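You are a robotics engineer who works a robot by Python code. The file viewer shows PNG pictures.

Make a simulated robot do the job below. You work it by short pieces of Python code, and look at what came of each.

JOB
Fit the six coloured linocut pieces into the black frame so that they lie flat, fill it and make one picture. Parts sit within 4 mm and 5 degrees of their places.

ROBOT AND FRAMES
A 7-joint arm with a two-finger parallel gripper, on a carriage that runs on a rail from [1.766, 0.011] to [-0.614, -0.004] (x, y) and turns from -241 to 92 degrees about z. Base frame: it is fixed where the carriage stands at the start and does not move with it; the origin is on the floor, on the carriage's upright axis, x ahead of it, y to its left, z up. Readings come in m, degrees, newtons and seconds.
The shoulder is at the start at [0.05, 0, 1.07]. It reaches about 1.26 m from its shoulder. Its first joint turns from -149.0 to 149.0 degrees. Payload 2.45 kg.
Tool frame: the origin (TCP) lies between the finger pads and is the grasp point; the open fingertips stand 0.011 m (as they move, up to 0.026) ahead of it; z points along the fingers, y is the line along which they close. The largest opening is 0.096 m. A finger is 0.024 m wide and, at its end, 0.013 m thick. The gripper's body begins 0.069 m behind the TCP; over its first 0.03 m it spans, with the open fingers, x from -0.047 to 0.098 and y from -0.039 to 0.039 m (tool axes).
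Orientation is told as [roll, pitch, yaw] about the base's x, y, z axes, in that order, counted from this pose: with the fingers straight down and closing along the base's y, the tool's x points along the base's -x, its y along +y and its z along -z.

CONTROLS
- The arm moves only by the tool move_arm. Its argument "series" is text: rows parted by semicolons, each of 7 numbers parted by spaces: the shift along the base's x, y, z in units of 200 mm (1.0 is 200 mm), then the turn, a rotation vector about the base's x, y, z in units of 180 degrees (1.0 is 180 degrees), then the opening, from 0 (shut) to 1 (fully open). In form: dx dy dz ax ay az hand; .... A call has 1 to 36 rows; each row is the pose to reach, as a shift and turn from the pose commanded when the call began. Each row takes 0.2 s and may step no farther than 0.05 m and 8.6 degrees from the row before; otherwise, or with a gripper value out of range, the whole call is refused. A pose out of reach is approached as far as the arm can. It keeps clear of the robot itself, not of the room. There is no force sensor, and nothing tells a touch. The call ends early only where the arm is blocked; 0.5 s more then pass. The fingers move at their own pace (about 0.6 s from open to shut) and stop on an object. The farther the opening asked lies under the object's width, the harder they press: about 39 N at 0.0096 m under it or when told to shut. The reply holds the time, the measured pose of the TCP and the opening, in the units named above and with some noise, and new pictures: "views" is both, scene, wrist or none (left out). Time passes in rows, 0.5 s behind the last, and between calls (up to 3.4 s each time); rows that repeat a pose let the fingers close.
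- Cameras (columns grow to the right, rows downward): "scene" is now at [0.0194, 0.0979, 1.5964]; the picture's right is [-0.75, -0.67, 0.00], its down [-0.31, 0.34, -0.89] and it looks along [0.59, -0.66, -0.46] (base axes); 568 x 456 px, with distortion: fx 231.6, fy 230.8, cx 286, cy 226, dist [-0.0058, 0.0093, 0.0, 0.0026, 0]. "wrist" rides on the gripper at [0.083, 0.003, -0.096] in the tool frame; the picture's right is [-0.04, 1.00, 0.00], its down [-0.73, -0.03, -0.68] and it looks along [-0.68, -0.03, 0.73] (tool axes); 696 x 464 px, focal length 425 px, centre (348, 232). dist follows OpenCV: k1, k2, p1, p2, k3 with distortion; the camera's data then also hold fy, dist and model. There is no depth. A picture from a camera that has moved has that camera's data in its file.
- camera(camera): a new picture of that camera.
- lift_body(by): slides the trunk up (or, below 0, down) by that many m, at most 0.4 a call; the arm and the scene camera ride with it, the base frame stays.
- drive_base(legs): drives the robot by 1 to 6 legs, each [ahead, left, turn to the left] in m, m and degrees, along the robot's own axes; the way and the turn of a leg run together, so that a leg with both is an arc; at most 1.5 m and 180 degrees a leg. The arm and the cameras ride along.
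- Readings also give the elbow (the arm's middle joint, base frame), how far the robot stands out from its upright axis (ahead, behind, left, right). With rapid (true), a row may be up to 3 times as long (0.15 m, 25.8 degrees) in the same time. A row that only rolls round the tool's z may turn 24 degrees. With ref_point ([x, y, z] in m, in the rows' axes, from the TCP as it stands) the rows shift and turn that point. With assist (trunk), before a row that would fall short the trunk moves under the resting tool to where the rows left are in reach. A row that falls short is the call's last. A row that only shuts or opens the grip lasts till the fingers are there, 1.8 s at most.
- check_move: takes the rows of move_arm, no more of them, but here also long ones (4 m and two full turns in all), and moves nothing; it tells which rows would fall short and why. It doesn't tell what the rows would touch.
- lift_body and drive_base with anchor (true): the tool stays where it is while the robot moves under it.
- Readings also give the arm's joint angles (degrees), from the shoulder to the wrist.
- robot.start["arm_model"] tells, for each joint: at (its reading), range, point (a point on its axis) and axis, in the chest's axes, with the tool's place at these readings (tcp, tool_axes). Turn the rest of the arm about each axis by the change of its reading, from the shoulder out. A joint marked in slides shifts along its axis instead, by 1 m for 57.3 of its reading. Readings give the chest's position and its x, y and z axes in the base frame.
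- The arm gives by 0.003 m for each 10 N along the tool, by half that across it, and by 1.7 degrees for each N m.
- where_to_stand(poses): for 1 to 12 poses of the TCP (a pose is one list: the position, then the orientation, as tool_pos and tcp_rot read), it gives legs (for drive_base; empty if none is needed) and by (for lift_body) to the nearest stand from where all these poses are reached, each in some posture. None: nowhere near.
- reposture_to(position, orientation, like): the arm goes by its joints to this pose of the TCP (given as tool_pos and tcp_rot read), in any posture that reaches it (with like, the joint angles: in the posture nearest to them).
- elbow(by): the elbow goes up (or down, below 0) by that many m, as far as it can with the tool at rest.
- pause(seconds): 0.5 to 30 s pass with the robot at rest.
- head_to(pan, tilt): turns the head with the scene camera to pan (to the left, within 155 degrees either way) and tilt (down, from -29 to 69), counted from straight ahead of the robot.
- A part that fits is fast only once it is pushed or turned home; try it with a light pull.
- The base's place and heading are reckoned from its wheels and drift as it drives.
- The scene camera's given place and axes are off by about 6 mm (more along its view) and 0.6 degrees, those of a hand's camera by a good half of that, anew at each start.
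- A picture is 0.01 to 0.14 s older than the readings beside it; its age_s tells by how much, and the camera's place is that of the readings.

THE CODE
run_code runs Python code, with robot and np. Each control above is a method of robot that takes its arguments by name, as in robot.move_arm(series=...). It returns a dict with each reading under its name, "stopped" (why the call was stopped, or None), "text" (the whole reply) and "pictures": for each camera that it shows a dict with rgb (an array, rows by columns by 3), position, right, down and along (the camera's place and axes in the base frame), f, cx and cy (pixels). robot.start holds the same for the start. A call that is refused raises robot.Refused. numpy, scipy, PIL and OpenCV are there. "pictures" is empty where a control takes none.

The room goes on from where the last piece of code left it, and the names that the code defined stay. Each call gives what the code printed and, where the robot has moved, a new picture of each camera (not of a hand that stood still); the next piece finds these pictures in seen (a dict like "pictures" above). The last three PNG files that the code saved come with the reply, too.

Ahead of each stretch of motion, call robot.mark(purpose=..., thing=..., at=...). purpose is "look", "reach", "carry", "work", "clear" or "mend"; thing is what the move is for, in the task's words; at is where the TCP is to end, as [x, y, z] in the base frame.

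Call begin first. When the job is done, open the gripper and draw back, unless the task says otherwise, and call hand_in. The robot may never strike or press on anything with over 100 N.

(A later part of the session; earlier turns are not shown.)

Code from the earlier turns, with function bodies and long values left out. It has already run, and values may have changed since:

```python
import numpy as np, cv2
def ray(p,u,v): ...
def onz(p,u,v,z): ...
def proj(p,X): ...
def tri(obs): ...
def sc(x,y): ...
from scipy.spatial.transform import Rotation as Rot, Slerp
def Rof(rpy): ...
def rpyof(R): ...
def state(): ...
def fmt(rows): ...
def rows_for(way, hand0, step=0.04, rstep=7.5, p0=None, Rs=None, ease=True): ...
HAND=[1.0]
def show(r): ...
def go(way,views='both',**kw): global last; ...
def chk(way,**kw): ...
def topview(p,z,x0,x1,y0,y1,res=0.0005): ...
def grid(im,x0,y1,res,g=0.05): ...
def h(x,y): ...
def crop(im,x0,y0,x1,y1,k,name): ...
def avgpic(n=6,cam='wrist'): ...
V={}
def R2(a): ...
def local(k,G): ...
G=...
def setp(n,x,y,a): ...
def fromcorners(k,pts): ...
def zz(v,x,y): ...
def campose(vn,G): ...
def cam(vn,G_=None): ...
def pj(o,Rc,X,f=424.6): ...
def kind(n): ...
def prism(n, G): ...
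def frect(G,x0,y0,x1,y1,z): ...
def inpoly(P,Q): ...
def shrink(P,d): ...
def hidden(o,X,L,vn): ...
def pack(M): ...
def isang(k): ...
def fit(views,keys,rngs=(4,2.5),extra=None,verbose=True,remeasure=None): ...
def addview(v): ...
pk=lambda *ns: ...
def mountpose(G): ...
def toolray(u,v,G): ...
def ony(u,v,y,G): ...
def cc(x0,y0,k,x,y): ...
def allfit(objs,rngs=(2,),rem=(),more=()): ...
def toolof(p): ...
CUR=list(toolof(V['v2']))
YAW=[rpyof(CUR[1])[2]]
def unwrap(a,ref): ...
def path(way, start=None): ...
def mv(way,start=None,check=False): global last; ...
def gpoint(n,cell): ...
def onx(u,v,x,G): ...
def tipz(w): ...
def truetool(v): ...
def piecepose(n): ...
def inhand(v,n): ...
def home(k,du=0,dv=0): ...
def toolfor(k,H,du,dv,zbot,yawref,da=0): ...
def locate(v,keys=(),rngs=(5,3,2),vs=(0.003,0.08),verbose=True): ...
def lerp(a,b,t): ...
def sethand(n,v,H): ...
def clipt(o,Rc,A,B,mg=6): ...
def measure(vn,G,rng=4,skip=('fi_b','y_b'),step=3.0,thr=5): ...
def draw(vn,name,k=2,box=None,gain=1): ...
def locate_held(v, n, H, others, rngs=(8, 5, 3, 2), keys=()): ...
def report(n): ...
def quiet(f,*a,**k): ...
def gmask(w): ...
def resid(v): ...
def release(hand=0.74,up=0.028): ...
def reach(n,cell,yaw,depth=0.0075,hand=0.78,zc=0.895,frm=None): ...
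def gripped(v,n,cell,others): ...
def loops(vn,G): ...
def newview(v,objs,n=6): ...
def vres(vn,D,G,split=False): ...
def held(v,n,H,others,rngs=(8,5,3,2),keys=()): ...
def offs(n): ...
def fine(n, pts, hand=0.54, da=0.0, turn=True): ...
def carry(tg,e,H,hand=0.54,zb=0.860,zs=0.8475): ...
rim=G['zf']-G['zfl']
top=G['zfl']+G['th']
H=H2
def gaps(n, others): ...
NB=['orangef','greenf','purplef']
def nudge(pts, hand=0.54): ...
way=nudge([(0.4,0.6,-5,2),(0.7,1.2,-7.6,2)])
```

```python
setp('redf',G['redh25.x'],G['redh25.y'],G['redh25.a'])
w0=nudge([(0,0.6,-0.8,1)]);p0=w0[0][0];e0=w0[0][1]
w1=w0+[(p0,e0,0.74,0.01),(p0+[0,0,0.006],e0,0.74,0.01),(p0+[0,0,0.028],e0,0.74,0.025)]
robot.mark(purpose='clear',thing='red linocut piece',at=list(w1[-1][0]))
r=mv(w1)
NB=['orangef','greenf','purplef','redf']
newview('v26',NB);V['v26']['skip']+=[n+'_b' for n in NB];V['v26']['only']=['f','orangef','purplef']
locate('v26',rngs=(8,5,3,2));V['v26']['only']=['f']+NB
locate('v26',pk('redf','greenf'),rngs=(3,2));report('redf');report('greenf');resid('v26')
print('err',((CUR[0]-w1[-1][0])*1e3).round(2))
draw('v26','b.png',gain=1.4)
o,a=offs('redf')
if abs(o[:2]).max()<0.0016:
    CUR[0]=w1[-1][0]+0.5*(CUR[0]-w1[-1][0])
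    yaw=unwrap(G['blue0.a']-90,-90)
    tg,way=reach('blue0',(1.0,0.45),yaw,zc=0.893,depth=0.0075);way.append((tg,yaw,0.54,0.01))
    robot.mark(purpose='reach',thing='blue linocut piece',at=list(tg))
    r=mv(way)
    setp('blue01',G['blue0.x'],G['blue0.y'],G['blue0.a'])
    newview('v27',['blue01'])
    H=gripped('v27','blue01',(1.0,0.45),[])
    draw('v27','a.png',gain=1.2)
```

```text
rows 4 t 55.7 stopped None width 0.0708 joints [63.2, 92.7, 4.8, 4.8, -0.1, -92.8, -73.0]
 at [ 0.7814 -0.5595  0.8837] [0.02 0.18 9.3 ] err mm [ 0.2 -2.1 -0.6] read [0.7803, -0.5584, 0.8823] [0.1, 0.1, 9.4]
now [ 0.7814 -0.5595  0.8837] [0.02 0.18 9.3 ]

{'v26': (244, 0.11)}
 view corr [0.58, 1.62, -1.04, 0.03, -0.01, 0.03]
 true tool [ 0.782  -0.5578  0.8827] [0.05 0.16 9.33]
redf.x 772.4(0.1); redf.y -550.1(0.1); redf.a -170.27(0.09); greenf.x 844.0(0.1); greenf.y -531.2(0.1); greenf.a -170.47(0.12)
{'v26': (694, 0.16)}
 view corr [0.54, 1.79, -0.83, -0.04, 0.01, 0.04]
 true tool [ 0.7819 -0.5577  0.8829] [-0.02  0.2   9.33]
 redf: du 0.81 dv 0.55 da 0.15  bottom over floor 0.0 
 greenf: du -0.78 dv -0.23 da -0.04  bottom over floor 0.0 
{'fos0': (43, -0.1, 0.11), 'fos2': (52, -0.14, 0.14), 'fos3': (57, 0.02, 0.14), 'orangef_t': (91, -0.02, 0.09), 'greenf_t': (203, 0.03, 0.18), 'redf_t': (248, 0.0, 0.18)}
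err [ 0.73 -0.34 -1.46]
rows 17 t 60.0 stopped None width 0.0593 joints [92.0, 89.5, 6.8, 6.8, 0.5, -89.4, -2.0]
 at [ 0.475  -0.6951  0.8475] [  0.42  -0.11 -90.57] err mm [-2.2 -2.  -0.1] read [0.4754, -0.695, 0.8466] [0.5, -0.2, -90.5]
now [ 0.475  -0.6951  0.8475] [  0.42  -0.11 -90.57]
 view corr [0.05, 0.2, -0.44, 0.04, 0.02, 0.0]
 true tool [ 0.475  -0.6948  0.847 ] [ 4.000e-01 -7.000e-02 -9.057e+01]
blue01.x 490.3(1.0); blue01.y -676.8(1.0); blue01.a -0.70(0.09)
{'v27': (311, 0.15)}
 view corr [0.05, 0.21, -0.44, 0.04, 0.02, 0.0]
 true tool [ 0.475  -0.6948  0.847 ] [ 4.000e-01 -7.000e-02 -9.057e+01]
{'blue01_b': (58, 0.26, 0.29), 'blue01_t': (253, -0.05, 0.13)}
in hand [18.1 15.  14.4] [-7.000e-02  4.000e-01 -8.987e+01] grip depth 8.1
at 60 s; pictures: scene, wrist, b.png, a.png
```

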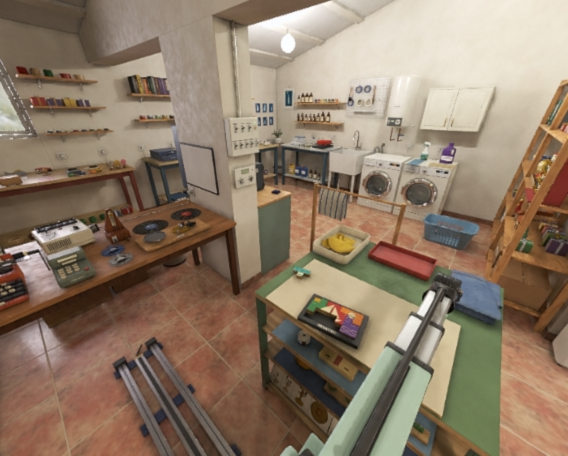

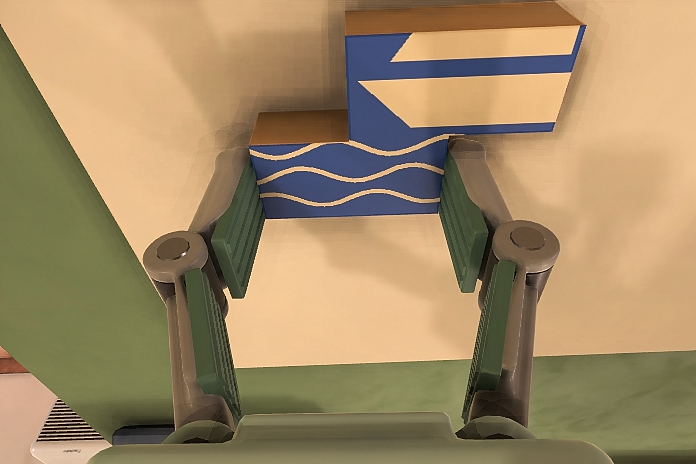

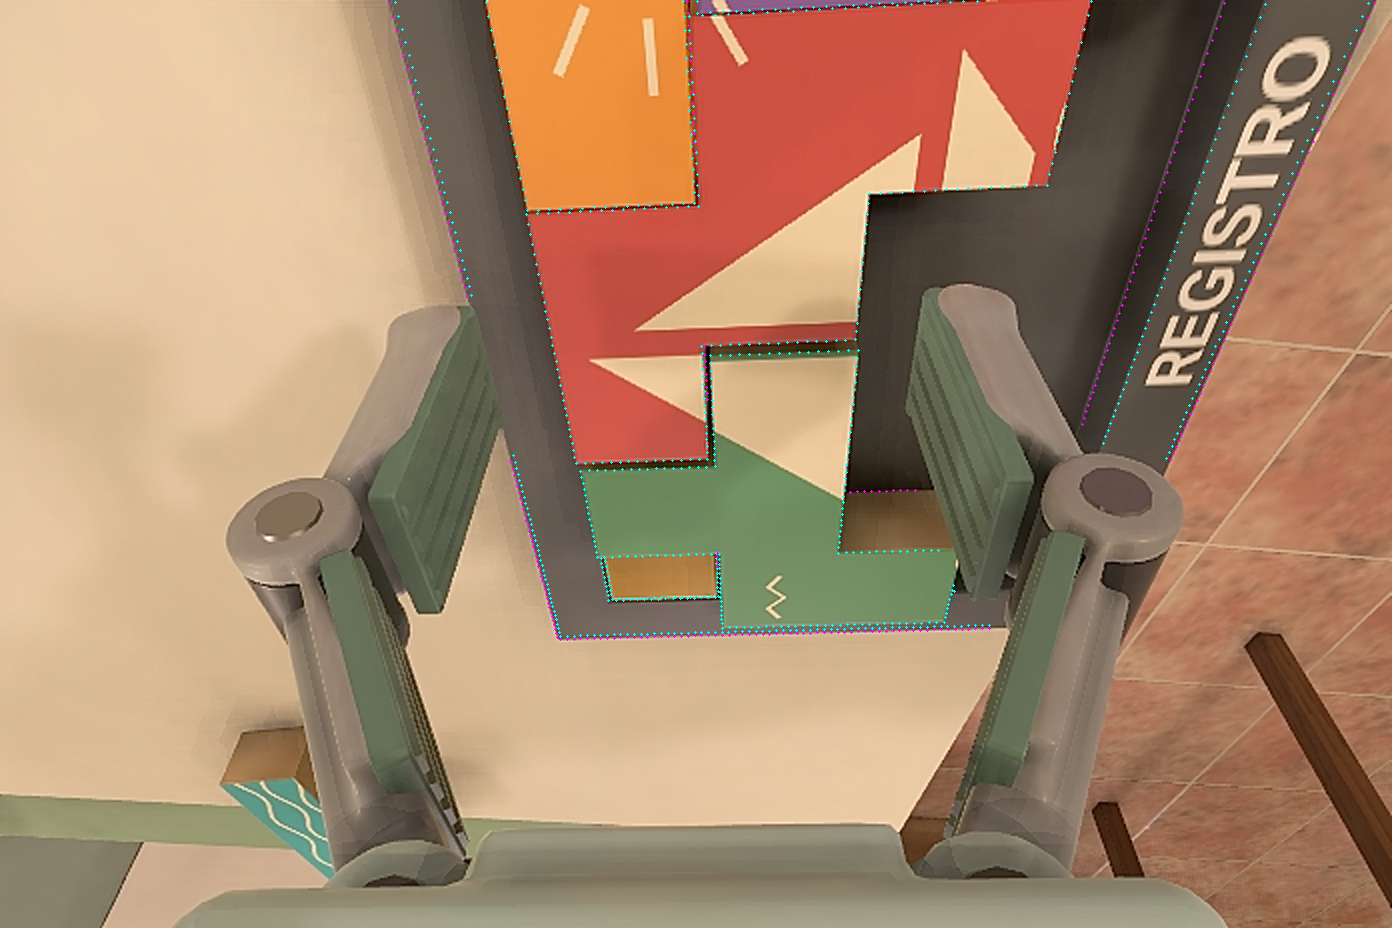

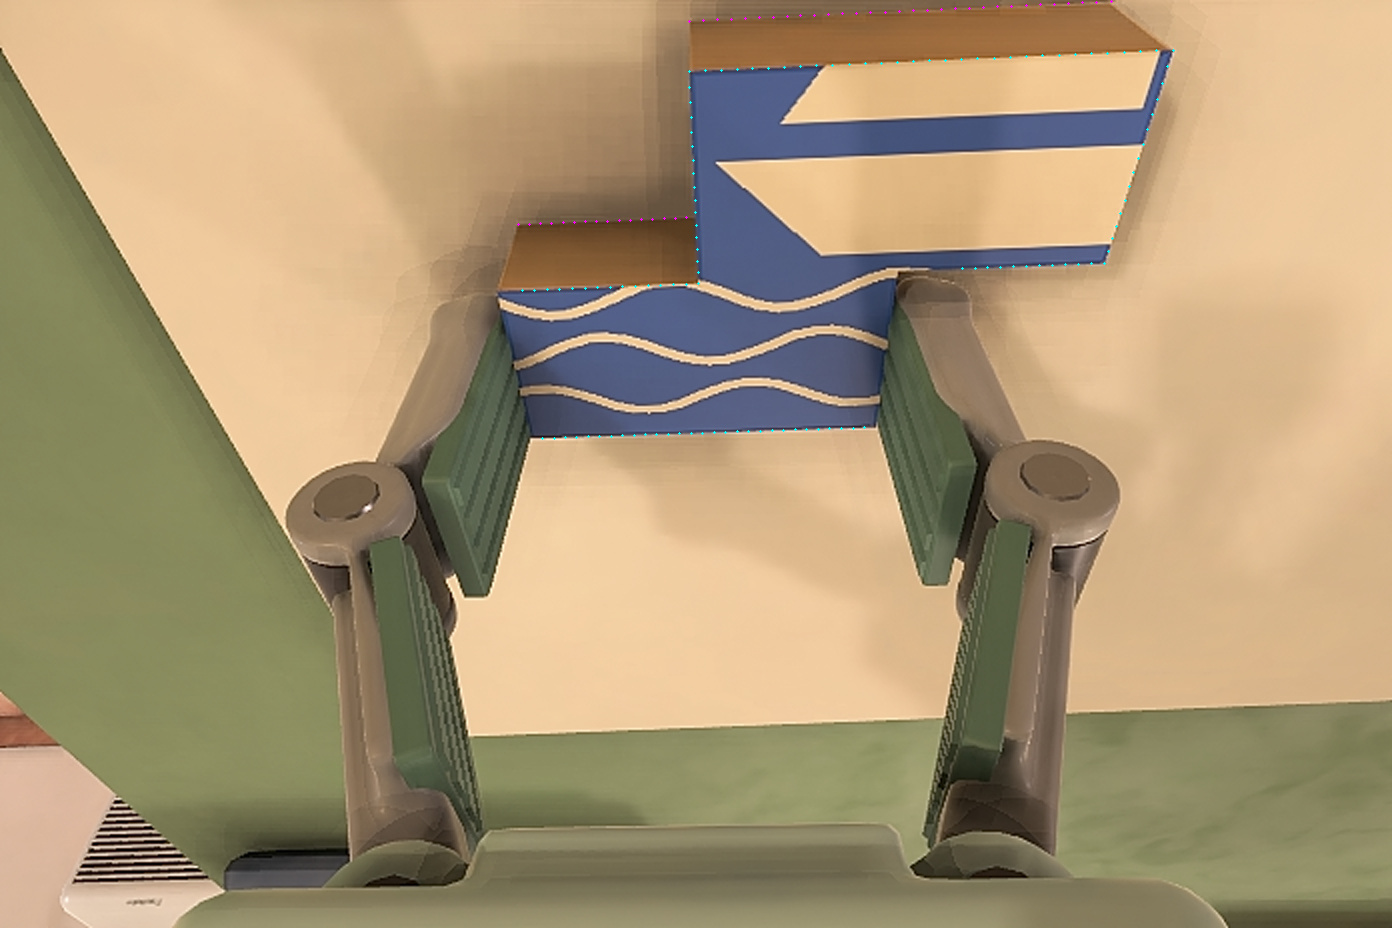

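```python
CUR[0]=tg+0.5*(CUR[0]-tg);e_=rpyof(CUR[1]);CUR[1]=Rof([e_[0]*0.4,e_[1]*0.4,e_[2]])
tg,e=toolfor('blue',H,0.003,-0.003,G['zf']+0.0045,100);e[:2]*=0.3;print(tg,e)
way=carry(tg,e,H);mv(way,check=True)
robot.mark(purpose='carry',thing='blue linocut piece',at=list(toolfor('blue',H,0,0,G['zfl'],100)[0]))
r=mv(way)
newview('v28',['blueh28']+NB);V['v28']['skip']+=[n+'_b' for n in NB]
H2=locate_held('v28','blueh28',H,NB,rngs=(10,8,5,3,2));resid('v28');gaps('blueh28',NB)
print('err',((CUR[0]-way[-1][0])*1e3).round(2))
draw('v28','a.png',gain=1.4)
```

```text
[ 0.83825368 -0.46519693  0.87089043] [ 1.19501448e-01 -2.02459387e-02  9.97038108e+01]
31 would fall short: row 25, 26, 27, 28, 29, 30, 31 (row 25: joint 7 at its end (1 is at the shoulder); short by 0.003 m and 38.0 degrees; another posture of the arm reaches the last pose; with assist the robot looks for a place from which the rows are in reach)
rows 31 t 66.7 stopped None width 0.0593 joints [53.9, 91.8, 3.3, 3.3, -0.1, -91.9, -153.9]
 at [ 0.8377 -0.4654  0.8708] [ 9.00e-02 -7.00e-02  9.94e+01] err mm [-0.6 -0.2 -0.1] read [0.838, -0.4645, 0.8715] [0.1, -0.1, 99.5]
now [ 0.8377 -0.4654  0.8708] [ 9.00e-02 -7.00e-02  9.94e+01]

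{'v28': (216, 0.28)}
 view corr [1.64, 0.9, 0.82, -0.09, 0.07, 0.09]
 true tool [ 0.8391 -0.4647  0.8715] [ 0.17  0.   99.48]
 slip mm [ 0.08 -0.05 -0.1 ] [-0.05 -0.08 -0.  ]
 blueh28: du 2.09 dv -3.34 da -0.22  bottom over floor 16.3 tilt 0.12 0.15
{'fos0': (27, -0.46, 0.46), 'fos3': (45, -0.37, 0.37), 'greenf_t': (92, 0.14, 0.28), 'purplef_t': (4, 0.04, 0.05), 'redf_t': (48, -0.06, 0.15)}
 gaps {'down:wall': -2.91, 'left:greenf': 3.73, 'left:wall': 2.28, 'up:greenf': 3.79}
err [0.8  0.53 0.62]
at 67 s; pictures: scene, wrist, a.png
```

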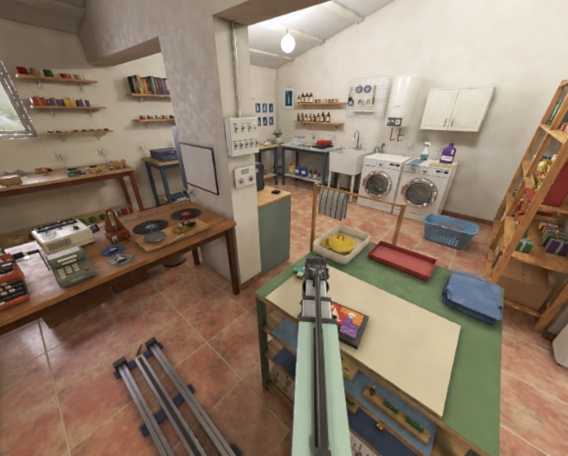

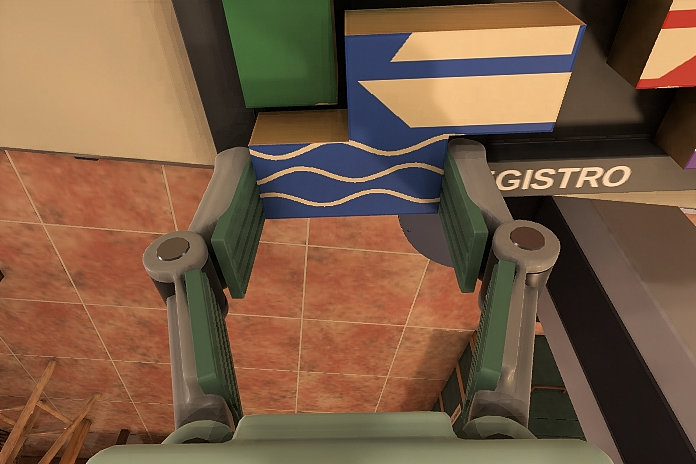

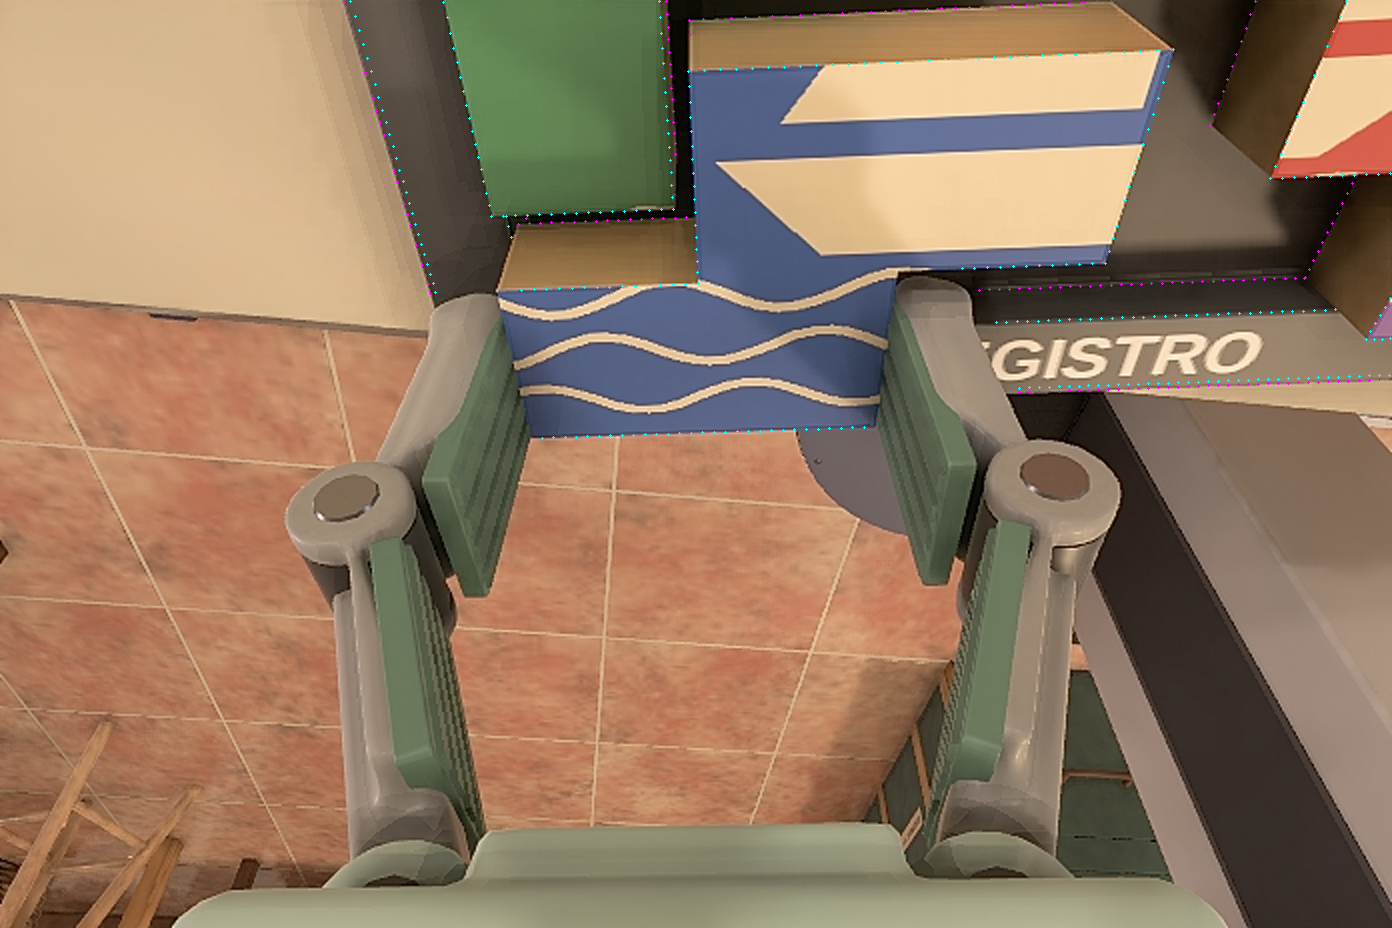

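```python
H=H2
way=fine('blueh28',[(0.0018,0.0007,rim+0.002,0.0026)])
r=mv(way)
newview('v29',['blueh29']+NB);V['v29']['skip']+=[n+'_b' for n in NB]
held('v29','blueh29',H,NB,keys=pk('greenf')[:2]);gaps('blueh29',NB);resid('v29');report('greenf')
print('err',((CUR[0]-way[-1][0])*1e3).round(2))
draw('v29','a.png',gain=1.4)
```

```text
rows 2 t 67.5 stopped None width 0.0593 joints [54.1, 91.4, 3.4, 3.4, 0.0, -91.6, -154.5]
 at [ 0.8401 -0.4704  0.8675] [ 1.000e-02 -1.000e-01  9.986e+01] err mm [ 0.2 -1.9 -0.9] read [0.839, -0.469, 0.8683] [0.1, -0.1, 100.0]
now [ 0.8401 -0.4704  0.8675] [ 1.000e-02 -1.000e-01  9.986e+01]
greenf.x 843.5(0.1); greenf.y -530.7(0.3)
{'v29': (245, 0.1)}
 view corr [-0.12, 1.4, 0.46, -0.08, 0.01, -0.07]
 true tool [ 0.8401 -0.4692  0.8679] [ 3.000e-02 -2.000e-02  9.979e+01]
 held top edges px [0.07, 1.69, 0.01, -0.04, 0.0, 0.17]
 blueh29: du 1.69 dv 1.34 da 0.09  bottom over floor 12.7 tilt 0.11 0.29
 gaps {'down:wall': 1.75, 'left:greenf': 2.8, 'left:wall': 1.94, 'up:greenf': -1.33}
{'fos0': (52, -0.3, 0.32), 'fos3': (43, 0.03, 0.04), 'greenf_t': (68, 0.01, 0.09), 'purplef_t': (3, 1.02, 1.02), 'redf_t': (79, 0.01, 0.11)}
 greenf: du -0.38 dv -0.72 da -0.04  bottom over floor 0.0 
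err [ 0.15 -0.6  -0.56]
at 67 s; pictures: scene, wrist, a.png
```

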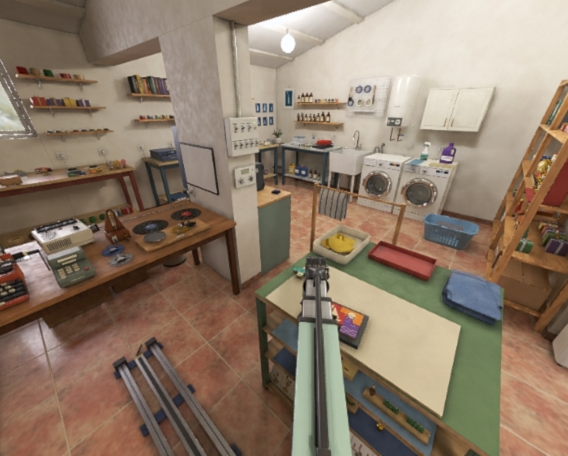

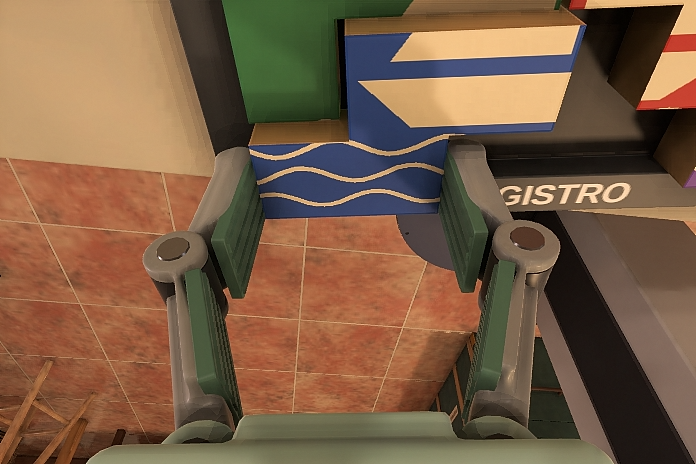

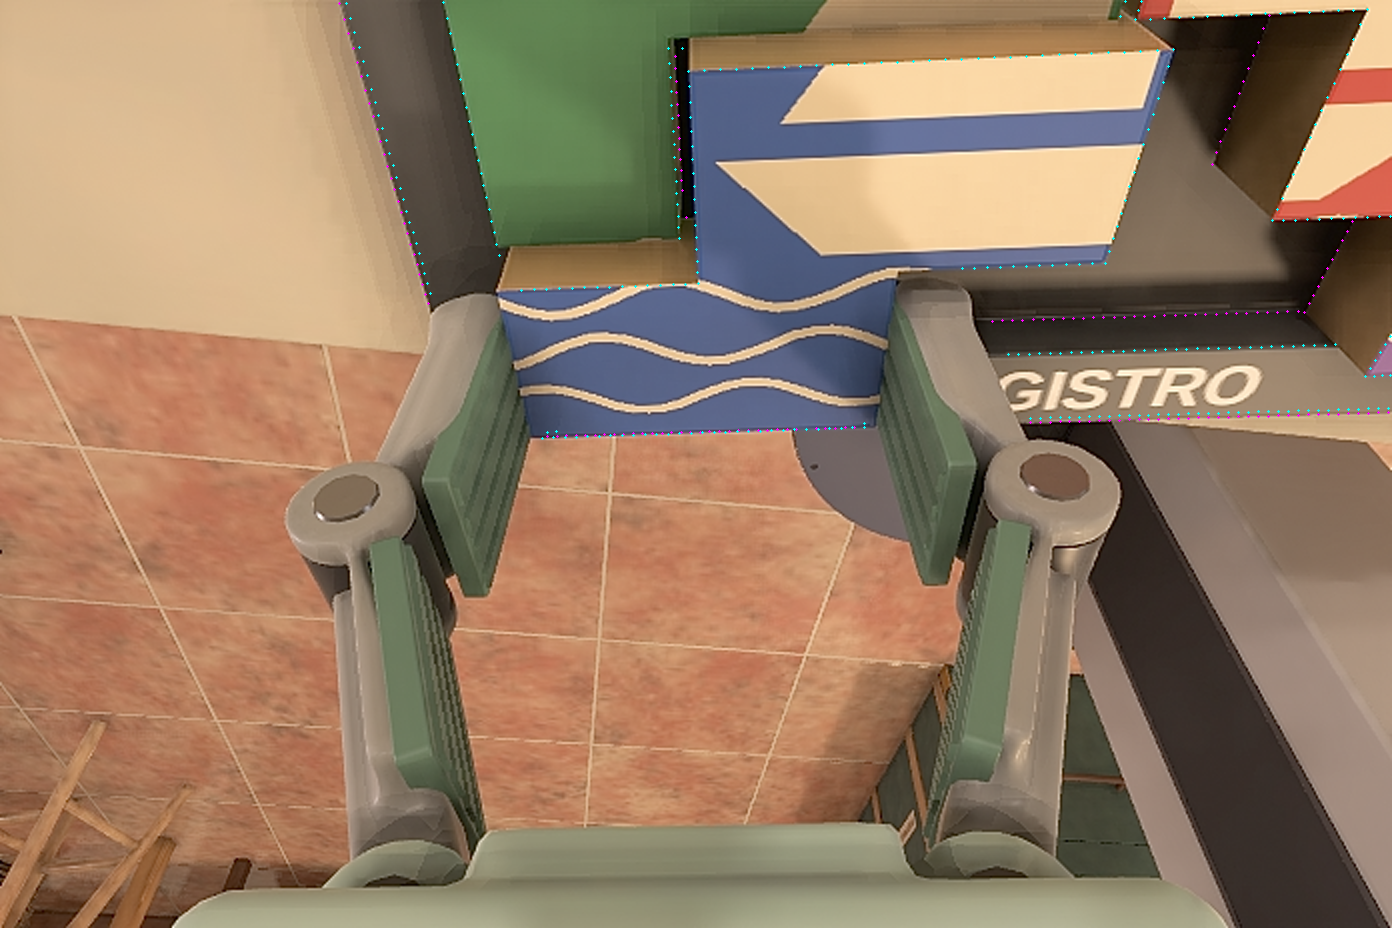

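```python
G['greenf.x'],G['greenf.y']=home('green',-0.0005,0.0005)
way=fine('blueh29',[(0.0016,0.0007,rim-0.004,0.003),(0.0010,0.0007,0.003,0.004),(-0.0008,0.0007,0.0006,0.002)],turn=False)
r=mv(way)
newview('v30',['blueh30']+NB);V['v30']['skip']+=[n+'_b' for n in NB]
held('v30','blueh30',H,['redf','purplef']);gaps('blueh30',NB);resid('v30')
print('err',((CUR[0]-way[-1][0])*1e3).round(2))
draw('v30','a.png',gain=1.4)
```

```text
rows 6 t 68.9 stopped None width 0.0593 joints [53.8, 90.3, 3.5, 3.5, -0.1, -90.5, -154.3]
 at [ 0.8428 -0.4695  0.8559] [ 1.900e-01 -6.000e-02  9.984e+01] err mm [ 0.3 -1.3  0. ] read [0.8415, -0.469, 0.8568] [0.2, -0.1, 100.0]
now [ 0.8428 -0.4695  0.8559] [ 1.900e-01 -6.000e-02  9.984e+01]

{'v30': (148, 0.11)}
 view corr [-0.49, 1.04, 0.53, -0.0, -0.03, 0.05]
 true tool [ 0.8423 -0.4684  0.8564] [ 1.600e-01 -5.000e-02  9.988e+01]
 held top edges px [-0.05, 1.69, 0.0, -0.18, 0.15, -0.5]
 blueh30: du -0.57 dv 0.99 da 0.18  bottom over floor 1.2 tilt 0.08 0.16
 gaps {'down:wall': 1.32, 'left:greenf': 0.66, 'left:wall': -0.28, 'up:greenf': 0.17}
{'fos0': (46, -0.06, 0.21), 'fos3': (40, -0.0, 0.03), 'redf_t': (62, -0.02, 0.14)}
err [-0.17 -0.31  0.55]
at 69 s; pictures: scene, wrist, a.png
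```

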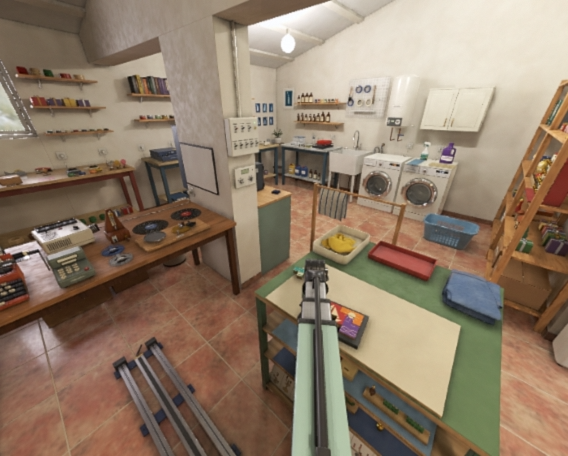

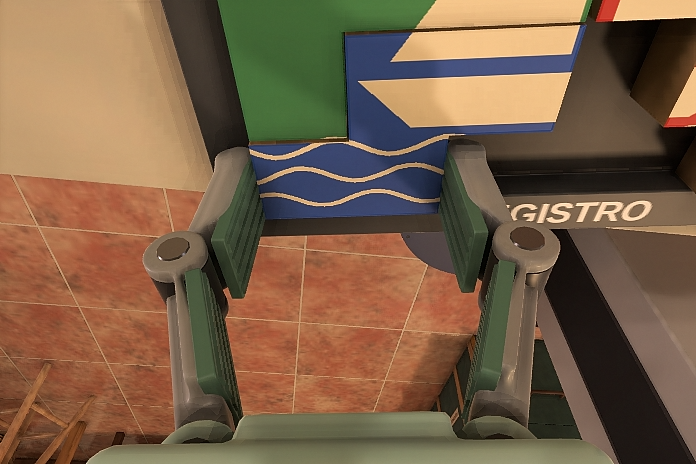

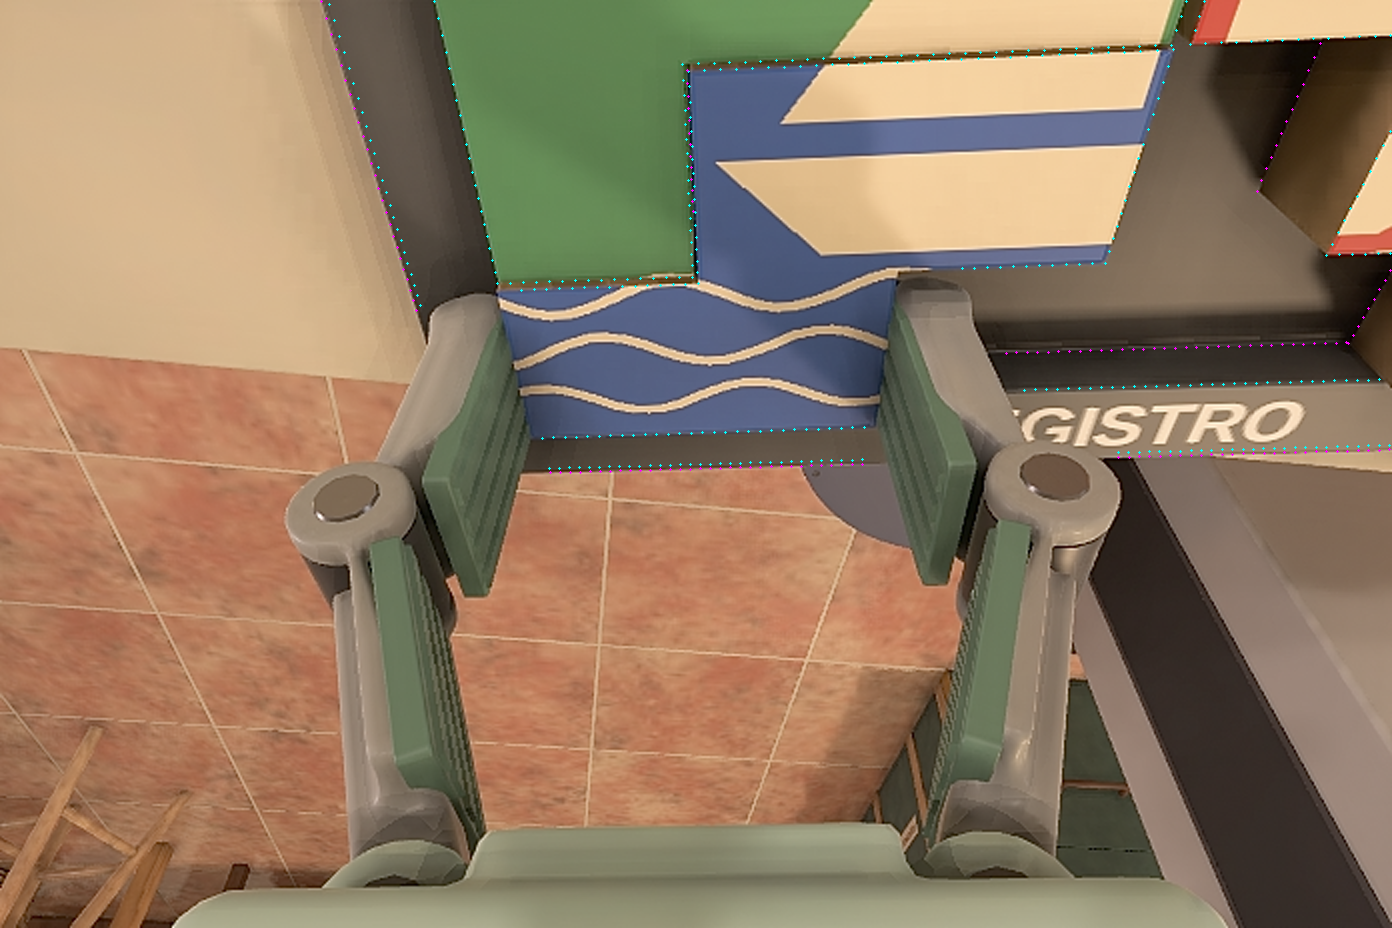

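```python
setp('bluef',G['blueh30.x'],G['blueh30.y'],G['blueh30.a'])
w0=nudge([(0,0,-0.7,1)]);p0=w0[0][0];e0=w0[0][1]
w1=w0+[(p0,e0,0.74,0.01),(p0+[0,0,0.006],e0,0.74,0.01),(p0+[0,0,0.028],e0,0.74,0.025)]
robot.mark(purpose='clear',thing='blue linocut piece',at=list(w1[-1][0]))
r=mv(w1)
NB=['orangef','greenf','purplef','redf','bluef']
newview('v31',NB);V['v31']['skip']+=[n+'_b' for n in NB];V['v31']['only']=['f','redf','purplef']
locate('v31',rngs=(8,5,3,2));V['v31']['only']=['f']+NB
locate('v31',pk('bluef'),rngs=(3,2));report('bluef');resid('v31')
print('err',((CUR[0]-w1[-1][0])*1e3).round(2))
draw('v31','b.png',gain=1.4)
o,a=offs('bluef')
if abs(o[:2]).max()<0.0018:
    CUR[0]=w1[-1][0]+0.5*(CUR[0]-w1[-1][0])
    yaw=unwrap(G['teal0.a'],17)
    tg,way=reach('teal0',(3.5,1.0),yaw,zc=0.897,depth=0.0055);way=way[:-2]+[(tg+[0,0,0.008],yaw,0.78,0.008)]
    c_=robot.check_move(series=fmt(path(way)))['text'];print(c_)
    if 'every row' in c_:
        robot.mark(purpose='reach',thing='teal linocut piece',at=list(tg))
        r=mv(way)
        newview('v32',['teal0'])
        locate('v32',rngs=(12,8,5,3,2));resid('v32');print('err',((CUR[0]-way[-1][0])*1e3).round(2))
        draw('v32','a.png',gain=1.2)
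```

```text
rows 4 t 70.4 stopped None width 0.0707 joints [53.8, 92.9, 3.5, 3.5, -0.1, -93.0, -154.2]
 at [ 0.8422 -0.4697  0.8841] [ 5.000e-02 -0.000e+00  9.993e+01] err mm [-0.1 -1.3  0.4] read [0.8418, -0.4691, 0.8834] [0.1, -0.1, 100.0]
now [ 0.8422 -0.4697  0.8841] [ 5.000e-02 -0.000e+00  9.993e+01]

{'v31': (174, 0.1)}
 view corr [0.56, 0.58, -1.4, -0.06, -0.01, -0.06]
 true tool [ 0.8428 -0.4692  0.8826] [5.000e-02 6.000e-02 9.987e+01]
bluef.x 830.5(0.1); bluef.y -489.0(0.1); bluef.a -170.19(0.09)
{'v31': (480, 0.22)}
 view corr [0.81, 0.65, -1.3, -0.08, 0.04, -0.02]
 true tool [ 0.843  -0.4692  0.8827] [1.000e-01 7.000e-02 9.991e+01]
 bluef: du -0.53 dv 1.08 da 0.23  bottom over floor 0.0 
{'fos0': (57, -0.22, 0.23), 'fos3': (45, -0.24, 0.24), 'greenf_t': (91, -0.04, 0.32), 'purplef_t': (22, 1.09, 1.09), 'redf_t': (52, 0.02, 0.1), 'bluef_t': (213, 0.07, 0.21)}
err [ 0.71 -0.77 -1.  ]
every row is in reach
rows 14 t 73.6 stopped None width 0.0744 joints [50.6, 90.3, 11.4, 11.4, 0.0, -90.5, -68.1]
 at [ 1.0437 -0.6653  0.8583] [ 0.2   0.13 16.93] err mm [-0.7 -1.3  0.6] read [1.0442, -0.6658, 0.8573] [0.2, 0.2, 17.1]
now [ 1.0437 -0.6653  0.8583] [ 0.2   0.13 16.93]

{'v32': (353, 0.17)}
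 view corr [-0.57, 0.84, 0.27, -0.02, 0.06, 0.09]
 true tool [ 1.043  -0.6643  0.8585] [ 0.2   0.2  17.03]
{'teal0_b': (95, 0.17, 0.21), 'teal0_t': (258, -0.04, 0.15)}
err [-1.36 -0.4   0.8 ]
at 74 s; pictures: scene, wrist, b.png, a.png
```

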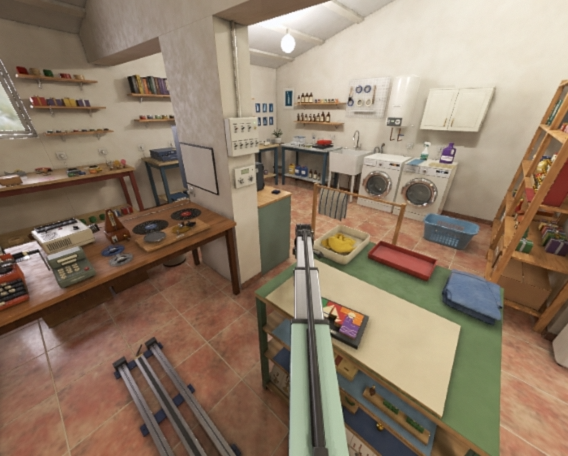

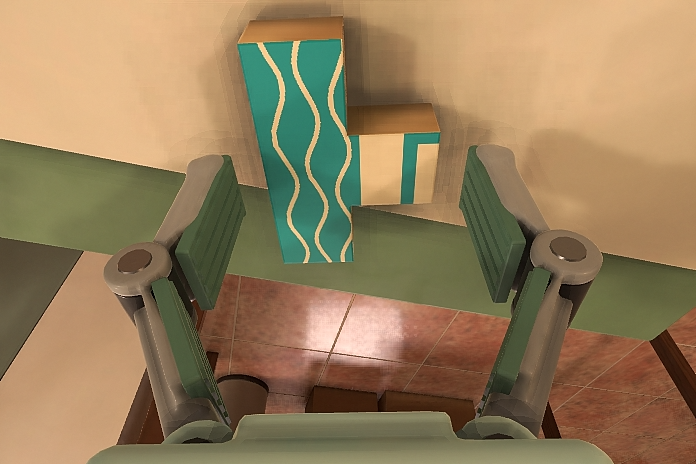

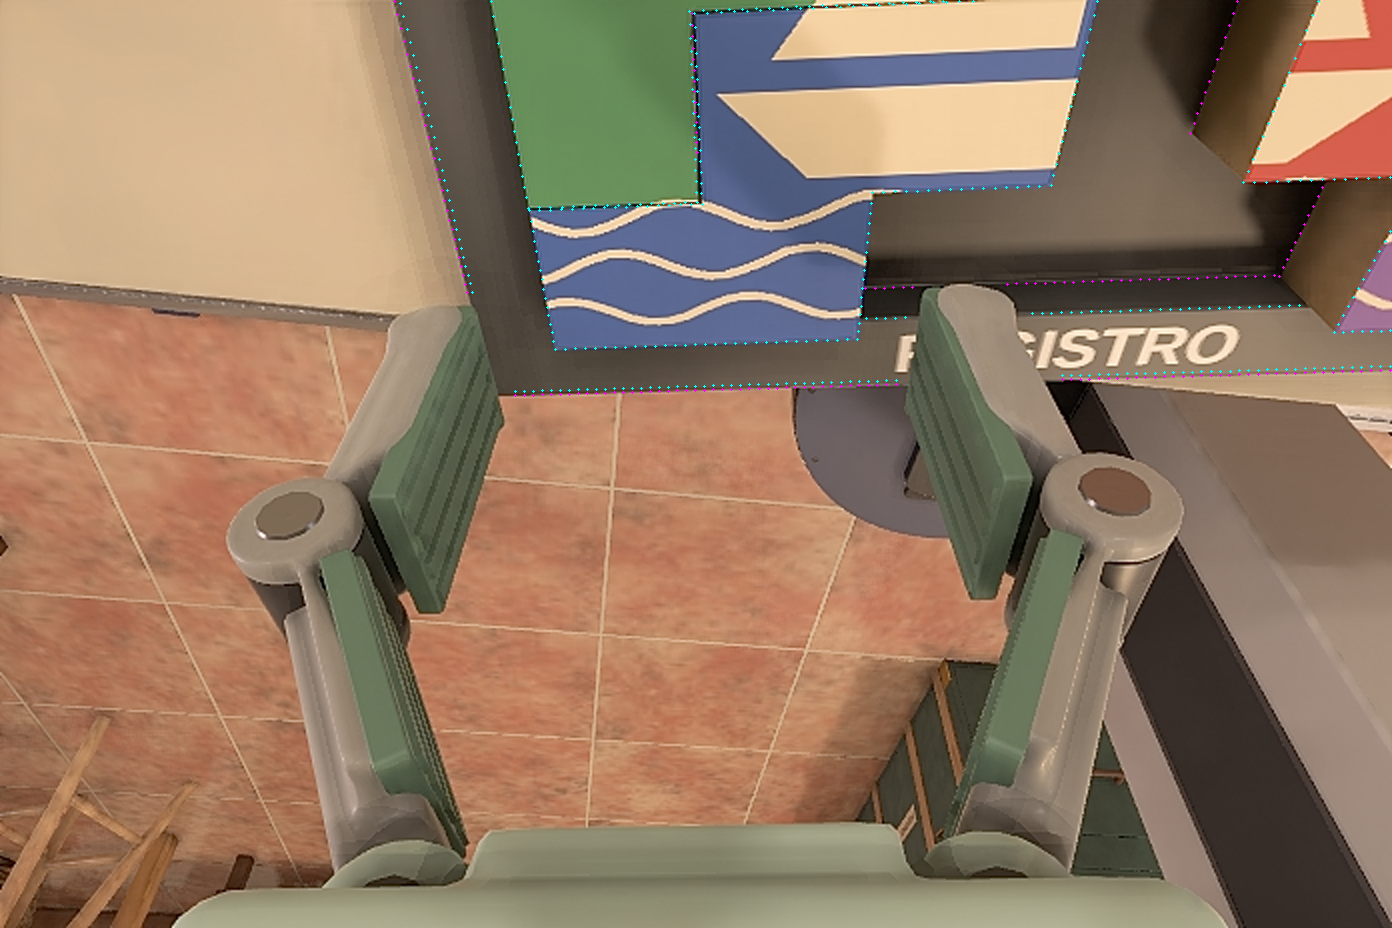

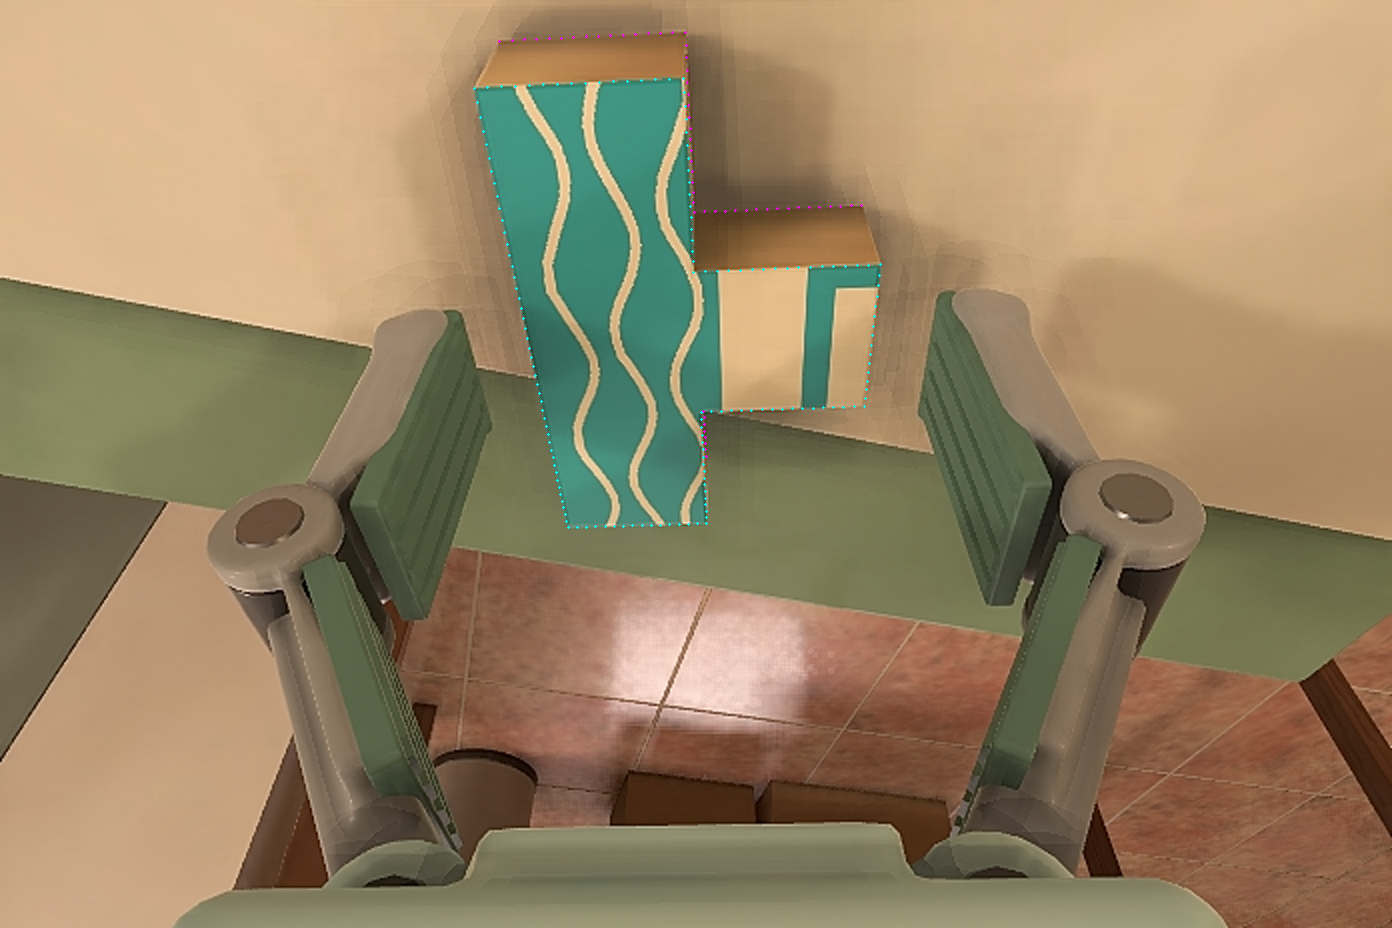

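```python
e0=rpyof(CUR[1]);e0[2]=YAW[0];q=CUR[0]+[0.0006,0.0002,-0.0086]
r=mv([(q,e0,0.78,0.005),(q,e0,0.54,0.01)])
setp('teal01',G['teal0.x'],G['teal0.y'],G['teal0.a'])
newview('v33',['teal01'])
H=gripped('v33','teal01',(3.5,1.0),[])
draw('v33','a.png',gain=1.2)
def path(way,start=None):
    p0,Rs=start or CUR;rp=rpyof(Rs);p=p0.copy();e=np.array([rp[0],rp[1],unwrap(rp[2],YAW[0])]);h=HAND[0];rows=[];prev=np.zeros(3)
    for w in way:
        q=np.array(w[0],float);E=np.array(w[1],float) if np.ndim(w[1]) else np.array([0,0,w[1]],float);hh=w[2]
        n=max(w[4] if len(w)>4 else 1,int(np.ceil(max(np.linalg.norm(q-p)/w[3],np.linalg.norm(E-e)/8.3)-1e-9)))
        for i in range(1,n+1):
            t=i/n;rv=Rot.from_matrix(Rof(e+(E-e)*t)@Rs.T).as_rotvec()/np.pi
            if np.linalg.norm(rv-prev)>1: rv=rv-2*rv/np.linalg.norm(rv)
            prev=rv;rows.append(list((p+(q-p)*t-p0)/0.2)+list(rv)+[h+(hh-h)*t])
        p,e,h=q,E,hh
    return rows
tg,e=toolfor('teal',H,0.0002,-0.0015,top+0.005,-170);e[:2]*=0.5;print(tg,e)
way=carry(tg,e,H,zb=0.862,zs=top+0.009);mv(way,check=True)
```

```text
rows 3 t 75.0 stopped None width 0.0594 joints [50.5, 89.7, 11.4, 11.4, 0.0, -90.0, -68.0]
 at [ 1.0425 -0.6634  0.8482] [ 0.1   0.13 17.05] err mm [-1.1  0.8 -1.7] read [1.0438, -0.6649, 0.8481] [0.2, 0.2, 17.1]
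now [ 1.0425 -0.6634  0.8482] [ 0.1   0.13 17.05]
 view corr [0.13, 0.07, 1.41, 0.01, 0.03, 0.0]
 true tool [ 1.0426 -0.6633  0.8496] [ 0.12  0.16 17.05]
teal01.x 1045.3(1.0); teal01.y -670.2(1.0); teal01.a 17.05(0.09)
{'v33': (308, 0.17)}
 view corr [0.27, 0.15, 1.44, 0.01, 0.04, 0.0]
 true tool [ 1.0427 -0.6632  0.8496] [ 0.12  0.17 17.05]
{'teal01_b': (97, 0.12, 0.18), 'teal01_t': (211, -0.06, 0.17)}
in hand [-0.5 -7.5 16.9] [ 0.12 -0.17 -0.  ] grip depth 5.6
[ 0.7705711  -0.49647388  0.88370944] [ 6.16248855e-02  8.36107649e-02 -1.70425119e+02]
28 every row is in reach
at 75 s; pictures: scene, wrist, a.png
```

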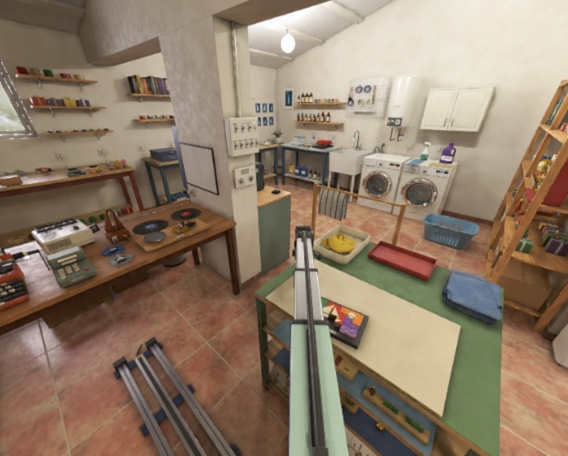

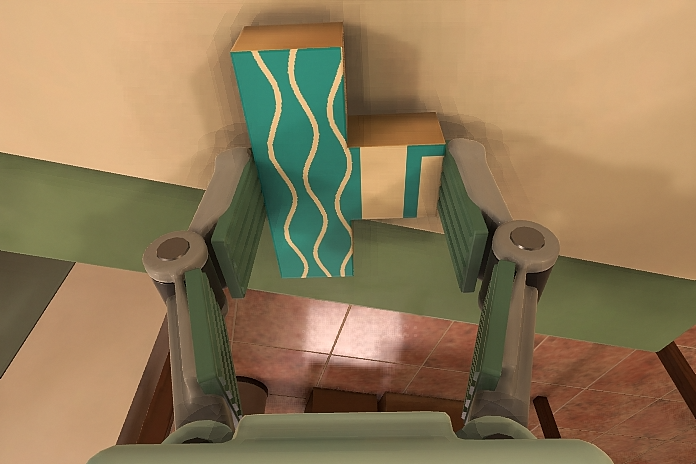

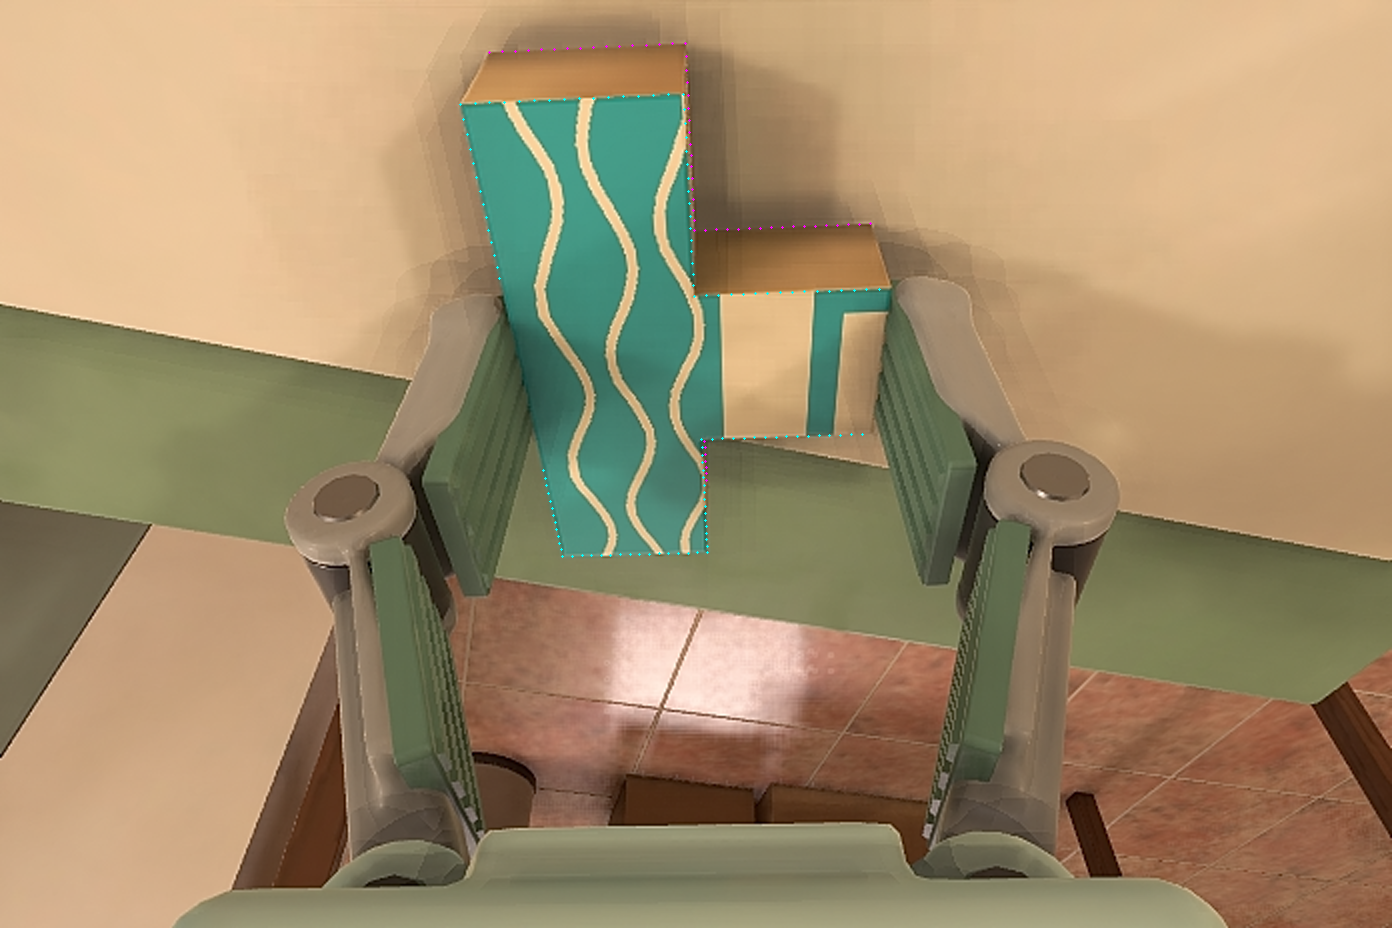

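```python
robot.mark(purpose='carry',thing='teal linocut piece',at=list(toolfor('teal',H,0,0,G['zfl']+0.006,-170)[0]))
r=mv(way)
newview('v34',['tealh34']+NB);V['v34']['skip']+=[n+'_b' for n in NB]
H2=locate_held('v34','tealh34',H,NB,rngs=(10,8,5,3,2));resid('v34');gaps('tealh34',NB)
print('err',((CUR[0]-way[-1][0])*1e3).round(2))
draw('v34','a.png',gain=1.4)
```

```text
rows 28 t 81.1 stopped None width 0.0594 joints [61.3, 93.0, 3.1, 3.1, 0.0, -93.2, 108.6]
 at [ 0.7717 -0.4965  0.8836] [-2.7000e-01 -1.2000e-01 -1.7042e+02] err mm [ 1.1 -0.  -0.1] read [0.7717, -0.4983, 0.8836] [-0.1, -0.2, -170.4]
now [ 0.7717 -0.4965  0.8836] [-2.7000e-01 -1.2000e-01 -1.7042e+02]

{'v34': (791, 0.21)}
 view corr [0.93, -0.32, -0.22, -0.0, -0.05, -0.06]
 true tool [ 0.7727 -0.4968  0.8833] [-2.6000e-01 -8.0000e-02 -1.7048e+02]
 slip mm [ 0.1   0.45 -0.14] [0.25 0.02 0.08]
 tealh34: du -1.84 dv -0.54 da -0.14  bottom over floor 25.7 tilt -0.63 -0.23
{'fos0': (42, -0.2, 0.2), 'fos1': (51, 0.04, 0.15), 'fos2': (70, -0.03, 0.08), 'orangef_t': (82, -0.04, 0.16), 'greenf_t': (109, -0.35, 0.59), 'purplef_t': (102, -0.07, 0.34), 'redf_t': (211, 0.02, 0.2), 'bluef_t': (124, 0.11, 0.18)}
 gaps {'down:wall': -0.43, 'left:bluef': -0.53, 'right:purplef': 2.97, 'right:redf': 3.41, 'up:bluef': 2.67, 'up:redf': 2.11}
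err [ 2.08 -0.28 -0.4 ]
at 81 s; pictures: scene, wrist, a.png
```

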